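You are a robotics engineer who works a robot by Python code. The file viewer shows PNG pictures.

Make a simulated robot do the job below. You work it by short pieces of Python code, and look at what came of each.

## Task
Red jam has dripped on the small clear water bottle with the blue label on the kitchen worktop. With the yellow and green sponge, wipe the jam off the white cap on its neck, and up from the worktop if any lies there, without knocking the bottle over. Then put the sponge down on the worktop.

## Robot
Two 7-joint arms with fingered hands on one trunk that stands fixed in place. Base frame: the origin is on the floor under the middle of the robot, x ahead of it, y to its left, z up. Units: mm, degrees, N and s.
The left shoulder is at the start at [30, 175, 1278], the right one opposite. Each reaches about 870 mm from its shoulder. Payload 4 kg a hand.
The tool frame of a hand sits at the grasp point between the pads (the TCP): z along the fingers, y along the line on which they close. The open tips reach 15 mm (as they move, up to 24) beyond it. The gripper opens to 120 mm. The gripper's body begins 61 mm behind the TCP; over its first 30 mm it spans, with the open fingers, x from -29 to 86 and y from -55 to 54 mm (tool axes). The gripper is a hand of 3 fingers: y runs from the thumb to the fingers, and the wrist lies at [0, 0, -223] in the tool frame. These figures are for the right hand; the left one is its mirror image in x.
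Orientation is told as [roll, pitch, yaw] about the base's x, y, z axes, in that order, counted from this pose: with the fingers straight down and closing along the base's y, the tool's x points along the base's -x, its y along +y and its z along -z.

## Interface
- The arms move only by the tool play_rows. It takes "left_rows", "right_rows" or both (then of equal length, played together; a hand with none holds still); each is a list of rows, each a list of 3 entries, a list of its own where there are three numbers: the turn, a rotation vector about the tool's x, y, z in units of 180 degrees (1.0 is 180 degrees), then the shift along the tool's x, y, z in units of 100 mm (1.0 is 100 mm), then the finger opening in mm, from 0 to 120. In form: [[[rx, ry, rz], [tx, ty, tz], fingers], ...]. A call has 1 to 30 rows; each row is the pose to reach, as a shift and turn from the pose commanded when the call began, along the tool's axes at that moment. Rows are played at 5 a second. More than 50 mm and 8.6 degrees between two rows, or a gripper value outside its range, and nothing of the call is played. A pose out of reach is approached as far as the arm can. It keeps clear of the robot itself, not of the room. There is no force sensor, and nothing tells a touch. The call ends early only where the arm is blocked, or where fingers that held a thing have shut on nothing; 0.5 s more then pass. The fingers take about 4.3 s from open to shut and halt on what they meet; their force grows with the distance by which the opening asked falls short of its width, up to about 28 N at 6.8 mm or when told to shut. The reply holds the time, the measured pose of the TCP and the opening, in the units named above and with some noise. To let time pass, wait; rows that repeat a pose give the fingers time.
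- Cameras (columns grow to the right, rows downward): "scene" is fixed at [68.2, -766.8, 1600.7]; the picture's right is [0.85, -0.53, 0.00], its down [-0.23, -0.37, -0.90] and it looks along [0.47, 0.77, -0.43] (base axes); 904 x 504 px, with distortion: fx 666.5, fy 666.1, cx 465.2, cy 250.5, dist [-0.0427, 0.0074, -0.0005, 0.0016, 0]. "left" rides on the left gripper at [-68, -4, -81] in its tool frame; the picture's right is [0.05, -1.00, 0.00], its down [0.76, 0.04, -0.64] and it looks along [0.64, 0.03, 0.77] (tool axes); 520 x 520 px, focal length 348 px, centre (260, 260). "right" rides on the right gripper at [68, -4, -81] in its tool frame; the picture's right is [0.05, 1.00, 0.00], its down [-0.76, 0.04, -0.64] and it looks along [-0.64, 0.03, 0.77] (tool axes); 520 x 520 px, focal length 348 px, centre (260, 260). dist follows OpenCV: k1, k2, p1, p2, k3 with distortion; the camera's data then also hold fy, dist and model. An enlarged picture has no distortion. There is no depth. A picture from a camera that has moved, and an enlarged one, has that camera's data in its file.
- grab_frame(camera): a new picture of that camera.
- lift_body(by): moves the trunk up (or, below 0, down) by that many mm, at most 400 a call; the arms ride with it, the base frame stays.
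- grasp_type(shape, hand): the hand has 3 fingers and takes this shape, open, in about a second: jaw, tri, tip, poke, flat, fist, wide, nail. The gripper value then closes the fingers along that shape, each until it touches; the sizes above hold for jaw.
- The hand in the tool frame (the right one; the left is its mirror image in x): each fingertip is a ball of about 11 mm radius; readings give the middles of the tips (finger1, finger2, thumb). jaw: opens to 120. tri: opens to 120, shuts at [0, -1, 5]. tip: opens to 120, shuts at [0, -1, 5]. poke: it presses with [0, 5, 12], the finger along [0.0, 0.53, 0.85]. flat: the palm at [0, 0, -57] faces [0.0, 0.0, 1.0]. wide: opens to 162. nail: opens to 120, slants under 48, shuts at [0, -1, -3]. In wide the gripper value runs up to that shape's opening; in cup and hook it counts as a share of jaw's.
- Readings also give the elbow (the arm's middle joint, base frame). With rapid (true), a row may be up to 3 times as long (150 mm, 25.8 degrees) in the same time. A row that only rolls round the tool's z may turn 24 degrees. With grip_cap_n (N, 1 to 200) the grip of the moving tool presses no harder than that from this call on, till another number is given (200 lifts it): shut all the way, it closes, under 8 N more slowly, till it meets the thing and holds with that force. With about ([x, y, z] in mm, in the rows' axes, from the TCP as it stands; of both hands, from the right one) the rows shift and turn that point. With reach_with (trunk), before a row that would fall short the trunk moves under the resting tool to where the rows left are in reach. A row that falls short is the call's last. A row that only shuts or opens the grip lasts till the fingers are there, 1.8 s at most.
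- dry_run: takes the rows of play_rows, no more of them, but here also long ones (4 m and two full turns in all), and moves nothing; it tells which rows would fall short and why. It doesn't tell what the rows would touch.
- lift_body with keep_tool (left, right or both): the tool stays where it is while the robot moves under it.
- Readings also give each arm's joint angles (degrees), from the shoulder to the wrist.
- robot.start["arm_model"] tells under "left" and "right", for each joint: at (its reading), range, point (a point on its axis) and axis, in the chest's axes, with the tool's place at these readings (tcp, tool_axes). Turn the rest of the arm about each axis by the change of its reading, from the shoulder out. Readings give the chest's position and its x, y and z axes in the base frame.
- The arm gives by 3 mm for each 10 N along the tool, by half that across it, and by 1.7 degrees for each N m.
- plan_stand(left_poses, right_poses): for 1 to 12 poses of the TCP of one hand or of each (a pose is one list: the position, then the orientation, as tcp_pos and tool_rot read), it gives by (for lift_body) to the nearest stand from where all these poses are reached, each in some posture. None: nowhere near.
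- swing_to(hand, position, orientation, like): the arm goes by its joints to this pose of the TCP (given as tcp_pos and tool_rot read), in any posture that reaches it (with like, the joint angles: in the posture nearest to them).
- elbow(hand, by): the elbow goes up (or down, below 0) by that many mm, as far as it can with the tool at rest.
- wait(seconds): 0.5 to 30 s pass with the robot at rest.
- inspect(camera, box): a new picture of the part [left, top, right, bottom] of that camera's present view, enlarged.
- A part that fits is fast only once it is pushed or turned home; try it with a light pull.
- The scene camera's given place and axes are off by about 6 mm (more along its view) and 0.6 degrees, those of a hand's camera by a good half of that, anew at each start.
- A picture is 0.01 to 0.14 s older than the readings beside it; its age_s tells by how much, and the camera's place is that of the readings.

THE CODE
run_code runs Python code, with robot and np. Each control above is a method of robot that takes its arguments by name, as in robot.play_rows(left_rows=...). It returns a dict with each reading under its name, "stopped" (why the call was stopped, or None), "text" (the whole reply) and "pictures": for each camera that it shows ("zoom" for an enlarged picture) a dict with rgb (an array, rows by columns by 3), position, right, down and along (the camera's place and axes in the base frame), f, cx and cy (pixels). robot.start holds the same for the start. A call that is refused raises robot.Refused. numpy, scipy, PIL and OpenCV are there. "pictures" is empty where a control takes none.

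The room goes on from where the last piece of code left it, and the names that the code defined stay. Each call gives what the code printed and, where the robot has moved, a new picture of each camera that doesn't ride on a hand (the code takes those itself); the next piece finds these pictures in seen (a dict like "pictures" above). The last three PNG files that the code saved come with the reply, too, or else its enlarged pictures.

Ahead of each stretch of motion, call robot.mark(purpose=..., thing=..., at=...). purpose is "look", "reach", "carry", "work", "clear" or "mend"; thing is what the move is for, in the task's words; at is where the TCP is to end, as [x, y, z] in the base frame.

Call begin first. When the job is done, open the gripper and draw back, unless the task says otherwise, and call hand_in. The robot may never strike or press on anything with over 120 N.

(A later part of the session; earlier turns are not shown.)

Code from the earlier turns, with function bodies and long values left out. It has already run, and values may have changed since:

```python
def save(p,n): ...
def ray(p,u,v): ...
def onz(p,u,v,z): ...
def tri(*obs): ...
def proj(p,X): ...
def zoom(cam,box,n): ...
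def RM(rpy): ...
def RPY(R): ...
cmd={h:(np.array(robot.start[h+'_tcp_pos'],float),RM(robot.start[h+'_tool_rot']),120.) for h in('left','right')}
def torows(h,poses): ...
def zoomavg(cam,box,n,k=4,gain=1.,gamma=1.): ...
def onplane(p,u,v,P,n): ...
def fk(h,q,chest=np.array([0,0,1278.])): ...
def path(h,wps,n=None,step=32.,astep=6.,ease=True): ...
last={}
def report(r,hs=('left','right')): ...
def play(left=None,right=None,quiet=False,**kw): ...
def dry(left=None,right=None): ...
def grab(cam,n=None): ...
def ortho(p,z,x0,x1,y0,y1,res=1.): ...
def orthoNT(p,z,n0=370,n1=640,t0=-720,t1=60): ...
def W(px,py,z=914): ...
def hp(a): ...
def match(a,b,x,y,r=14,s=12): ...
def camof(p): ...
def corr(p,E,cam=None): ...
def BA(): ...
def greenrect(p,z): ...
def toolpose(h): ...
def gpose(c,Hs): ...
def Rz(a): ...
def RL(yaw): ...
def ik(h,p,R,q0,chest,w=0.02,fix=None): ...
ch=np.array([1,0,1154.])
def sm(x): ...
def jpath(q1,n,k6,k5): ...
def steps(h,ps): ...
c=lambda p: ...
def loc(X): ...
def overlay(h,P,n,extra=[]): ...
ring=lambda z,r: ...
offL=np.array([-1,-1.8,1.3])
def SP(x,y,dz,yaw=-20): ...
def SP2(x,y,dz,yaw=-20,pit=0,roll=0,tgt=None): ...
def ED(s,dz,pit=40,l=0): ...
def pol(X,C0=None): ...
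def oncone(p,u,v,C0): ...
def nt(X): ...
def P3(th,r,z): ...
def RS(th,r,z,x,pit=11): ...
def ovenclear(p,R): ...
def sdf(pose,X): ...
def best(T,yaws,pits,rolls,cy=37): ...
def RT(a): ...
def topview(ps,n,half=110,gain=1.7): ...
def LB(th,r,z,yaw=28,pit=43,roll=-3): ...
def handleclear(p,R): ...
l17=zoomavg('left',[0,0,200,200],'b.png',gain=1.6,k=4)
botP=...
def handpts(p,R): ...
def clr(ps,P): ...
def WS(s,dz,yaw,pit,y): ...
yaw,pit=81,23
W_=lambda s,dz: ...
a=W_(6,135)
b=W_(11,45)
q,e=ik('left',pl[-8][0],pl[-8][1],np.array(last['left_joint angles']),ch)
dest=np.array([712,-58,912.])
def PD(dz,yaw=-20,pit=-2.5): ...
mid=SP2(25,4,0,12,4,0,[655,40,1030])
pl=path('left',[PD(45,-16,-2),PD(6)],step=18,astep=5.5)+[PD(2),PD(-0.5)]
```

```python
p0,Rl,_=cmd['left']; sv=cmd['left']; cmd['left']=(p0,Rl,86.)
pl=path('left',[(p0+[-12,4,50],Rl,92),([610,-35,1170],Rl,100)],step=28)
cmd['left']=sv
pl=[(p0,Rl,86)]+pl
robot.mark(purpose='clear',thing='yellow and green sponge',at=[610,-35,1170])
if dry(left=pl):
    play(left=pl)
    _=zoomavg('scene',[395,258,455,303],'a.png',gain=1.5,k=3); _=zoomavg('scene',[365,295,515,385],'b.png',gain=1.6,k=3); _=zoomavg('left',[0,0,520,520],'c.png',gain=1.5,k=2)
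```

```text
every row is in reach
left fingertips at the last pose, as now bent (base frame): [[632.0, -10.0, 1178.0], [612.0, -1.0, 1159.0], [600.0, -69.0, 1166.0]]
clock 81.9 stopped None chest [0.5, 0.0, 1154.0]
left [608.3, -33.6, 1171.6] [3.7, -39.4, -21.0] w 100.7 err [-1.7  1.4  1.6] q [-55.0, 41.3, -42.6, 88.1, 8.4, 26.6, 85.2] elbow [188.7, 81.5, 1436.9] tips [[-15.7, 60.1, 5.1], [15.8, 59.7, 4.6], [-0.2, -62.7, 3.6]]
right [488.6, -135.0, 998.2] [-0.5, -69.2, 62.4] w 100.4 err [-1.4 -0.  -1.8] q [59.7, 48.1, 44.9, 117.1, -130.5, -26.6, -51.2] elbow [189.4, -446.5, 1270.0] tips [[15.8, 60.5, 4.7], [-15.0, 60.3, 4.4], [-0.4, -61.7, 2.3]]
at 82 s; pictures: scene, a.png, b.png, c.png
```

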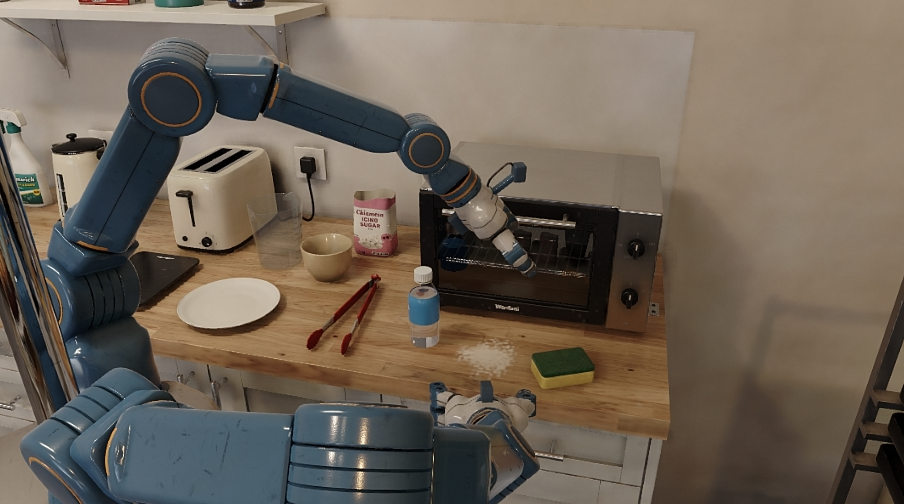

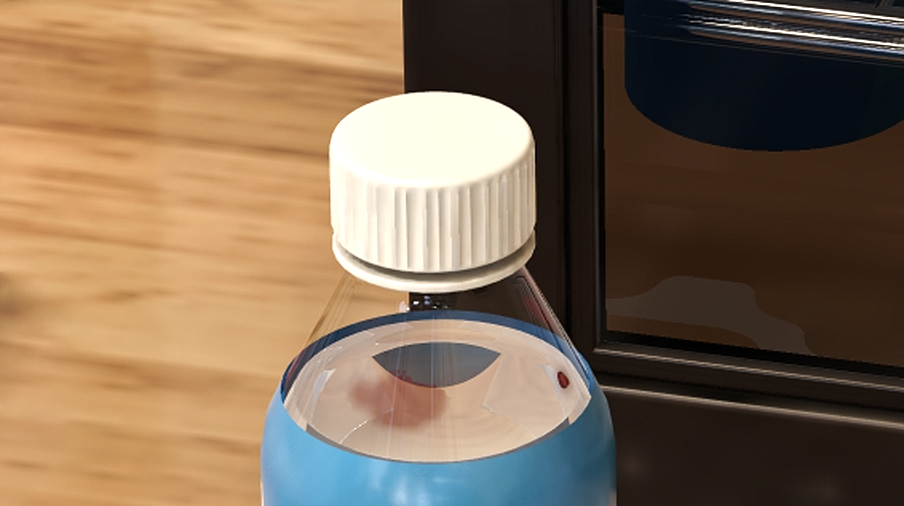

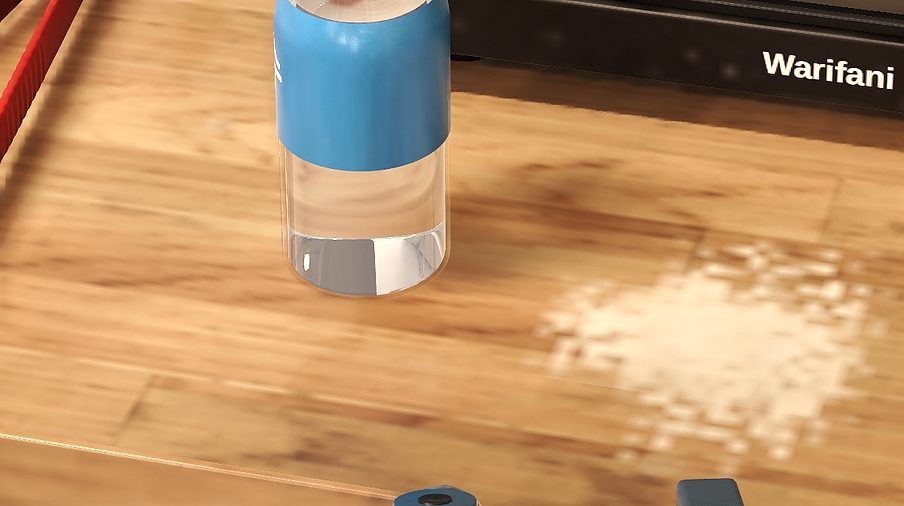

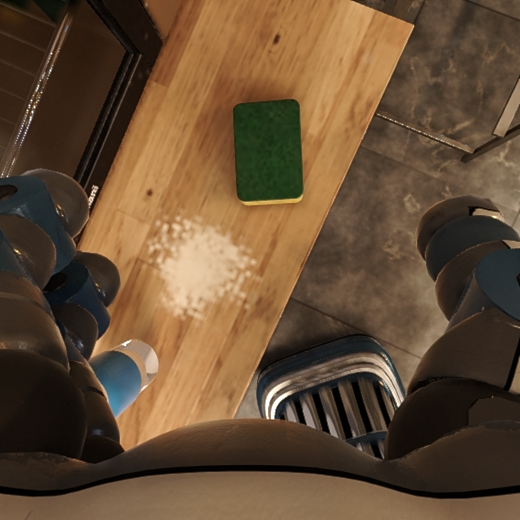

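Request:
hand_in()

```text
Handed in.
```

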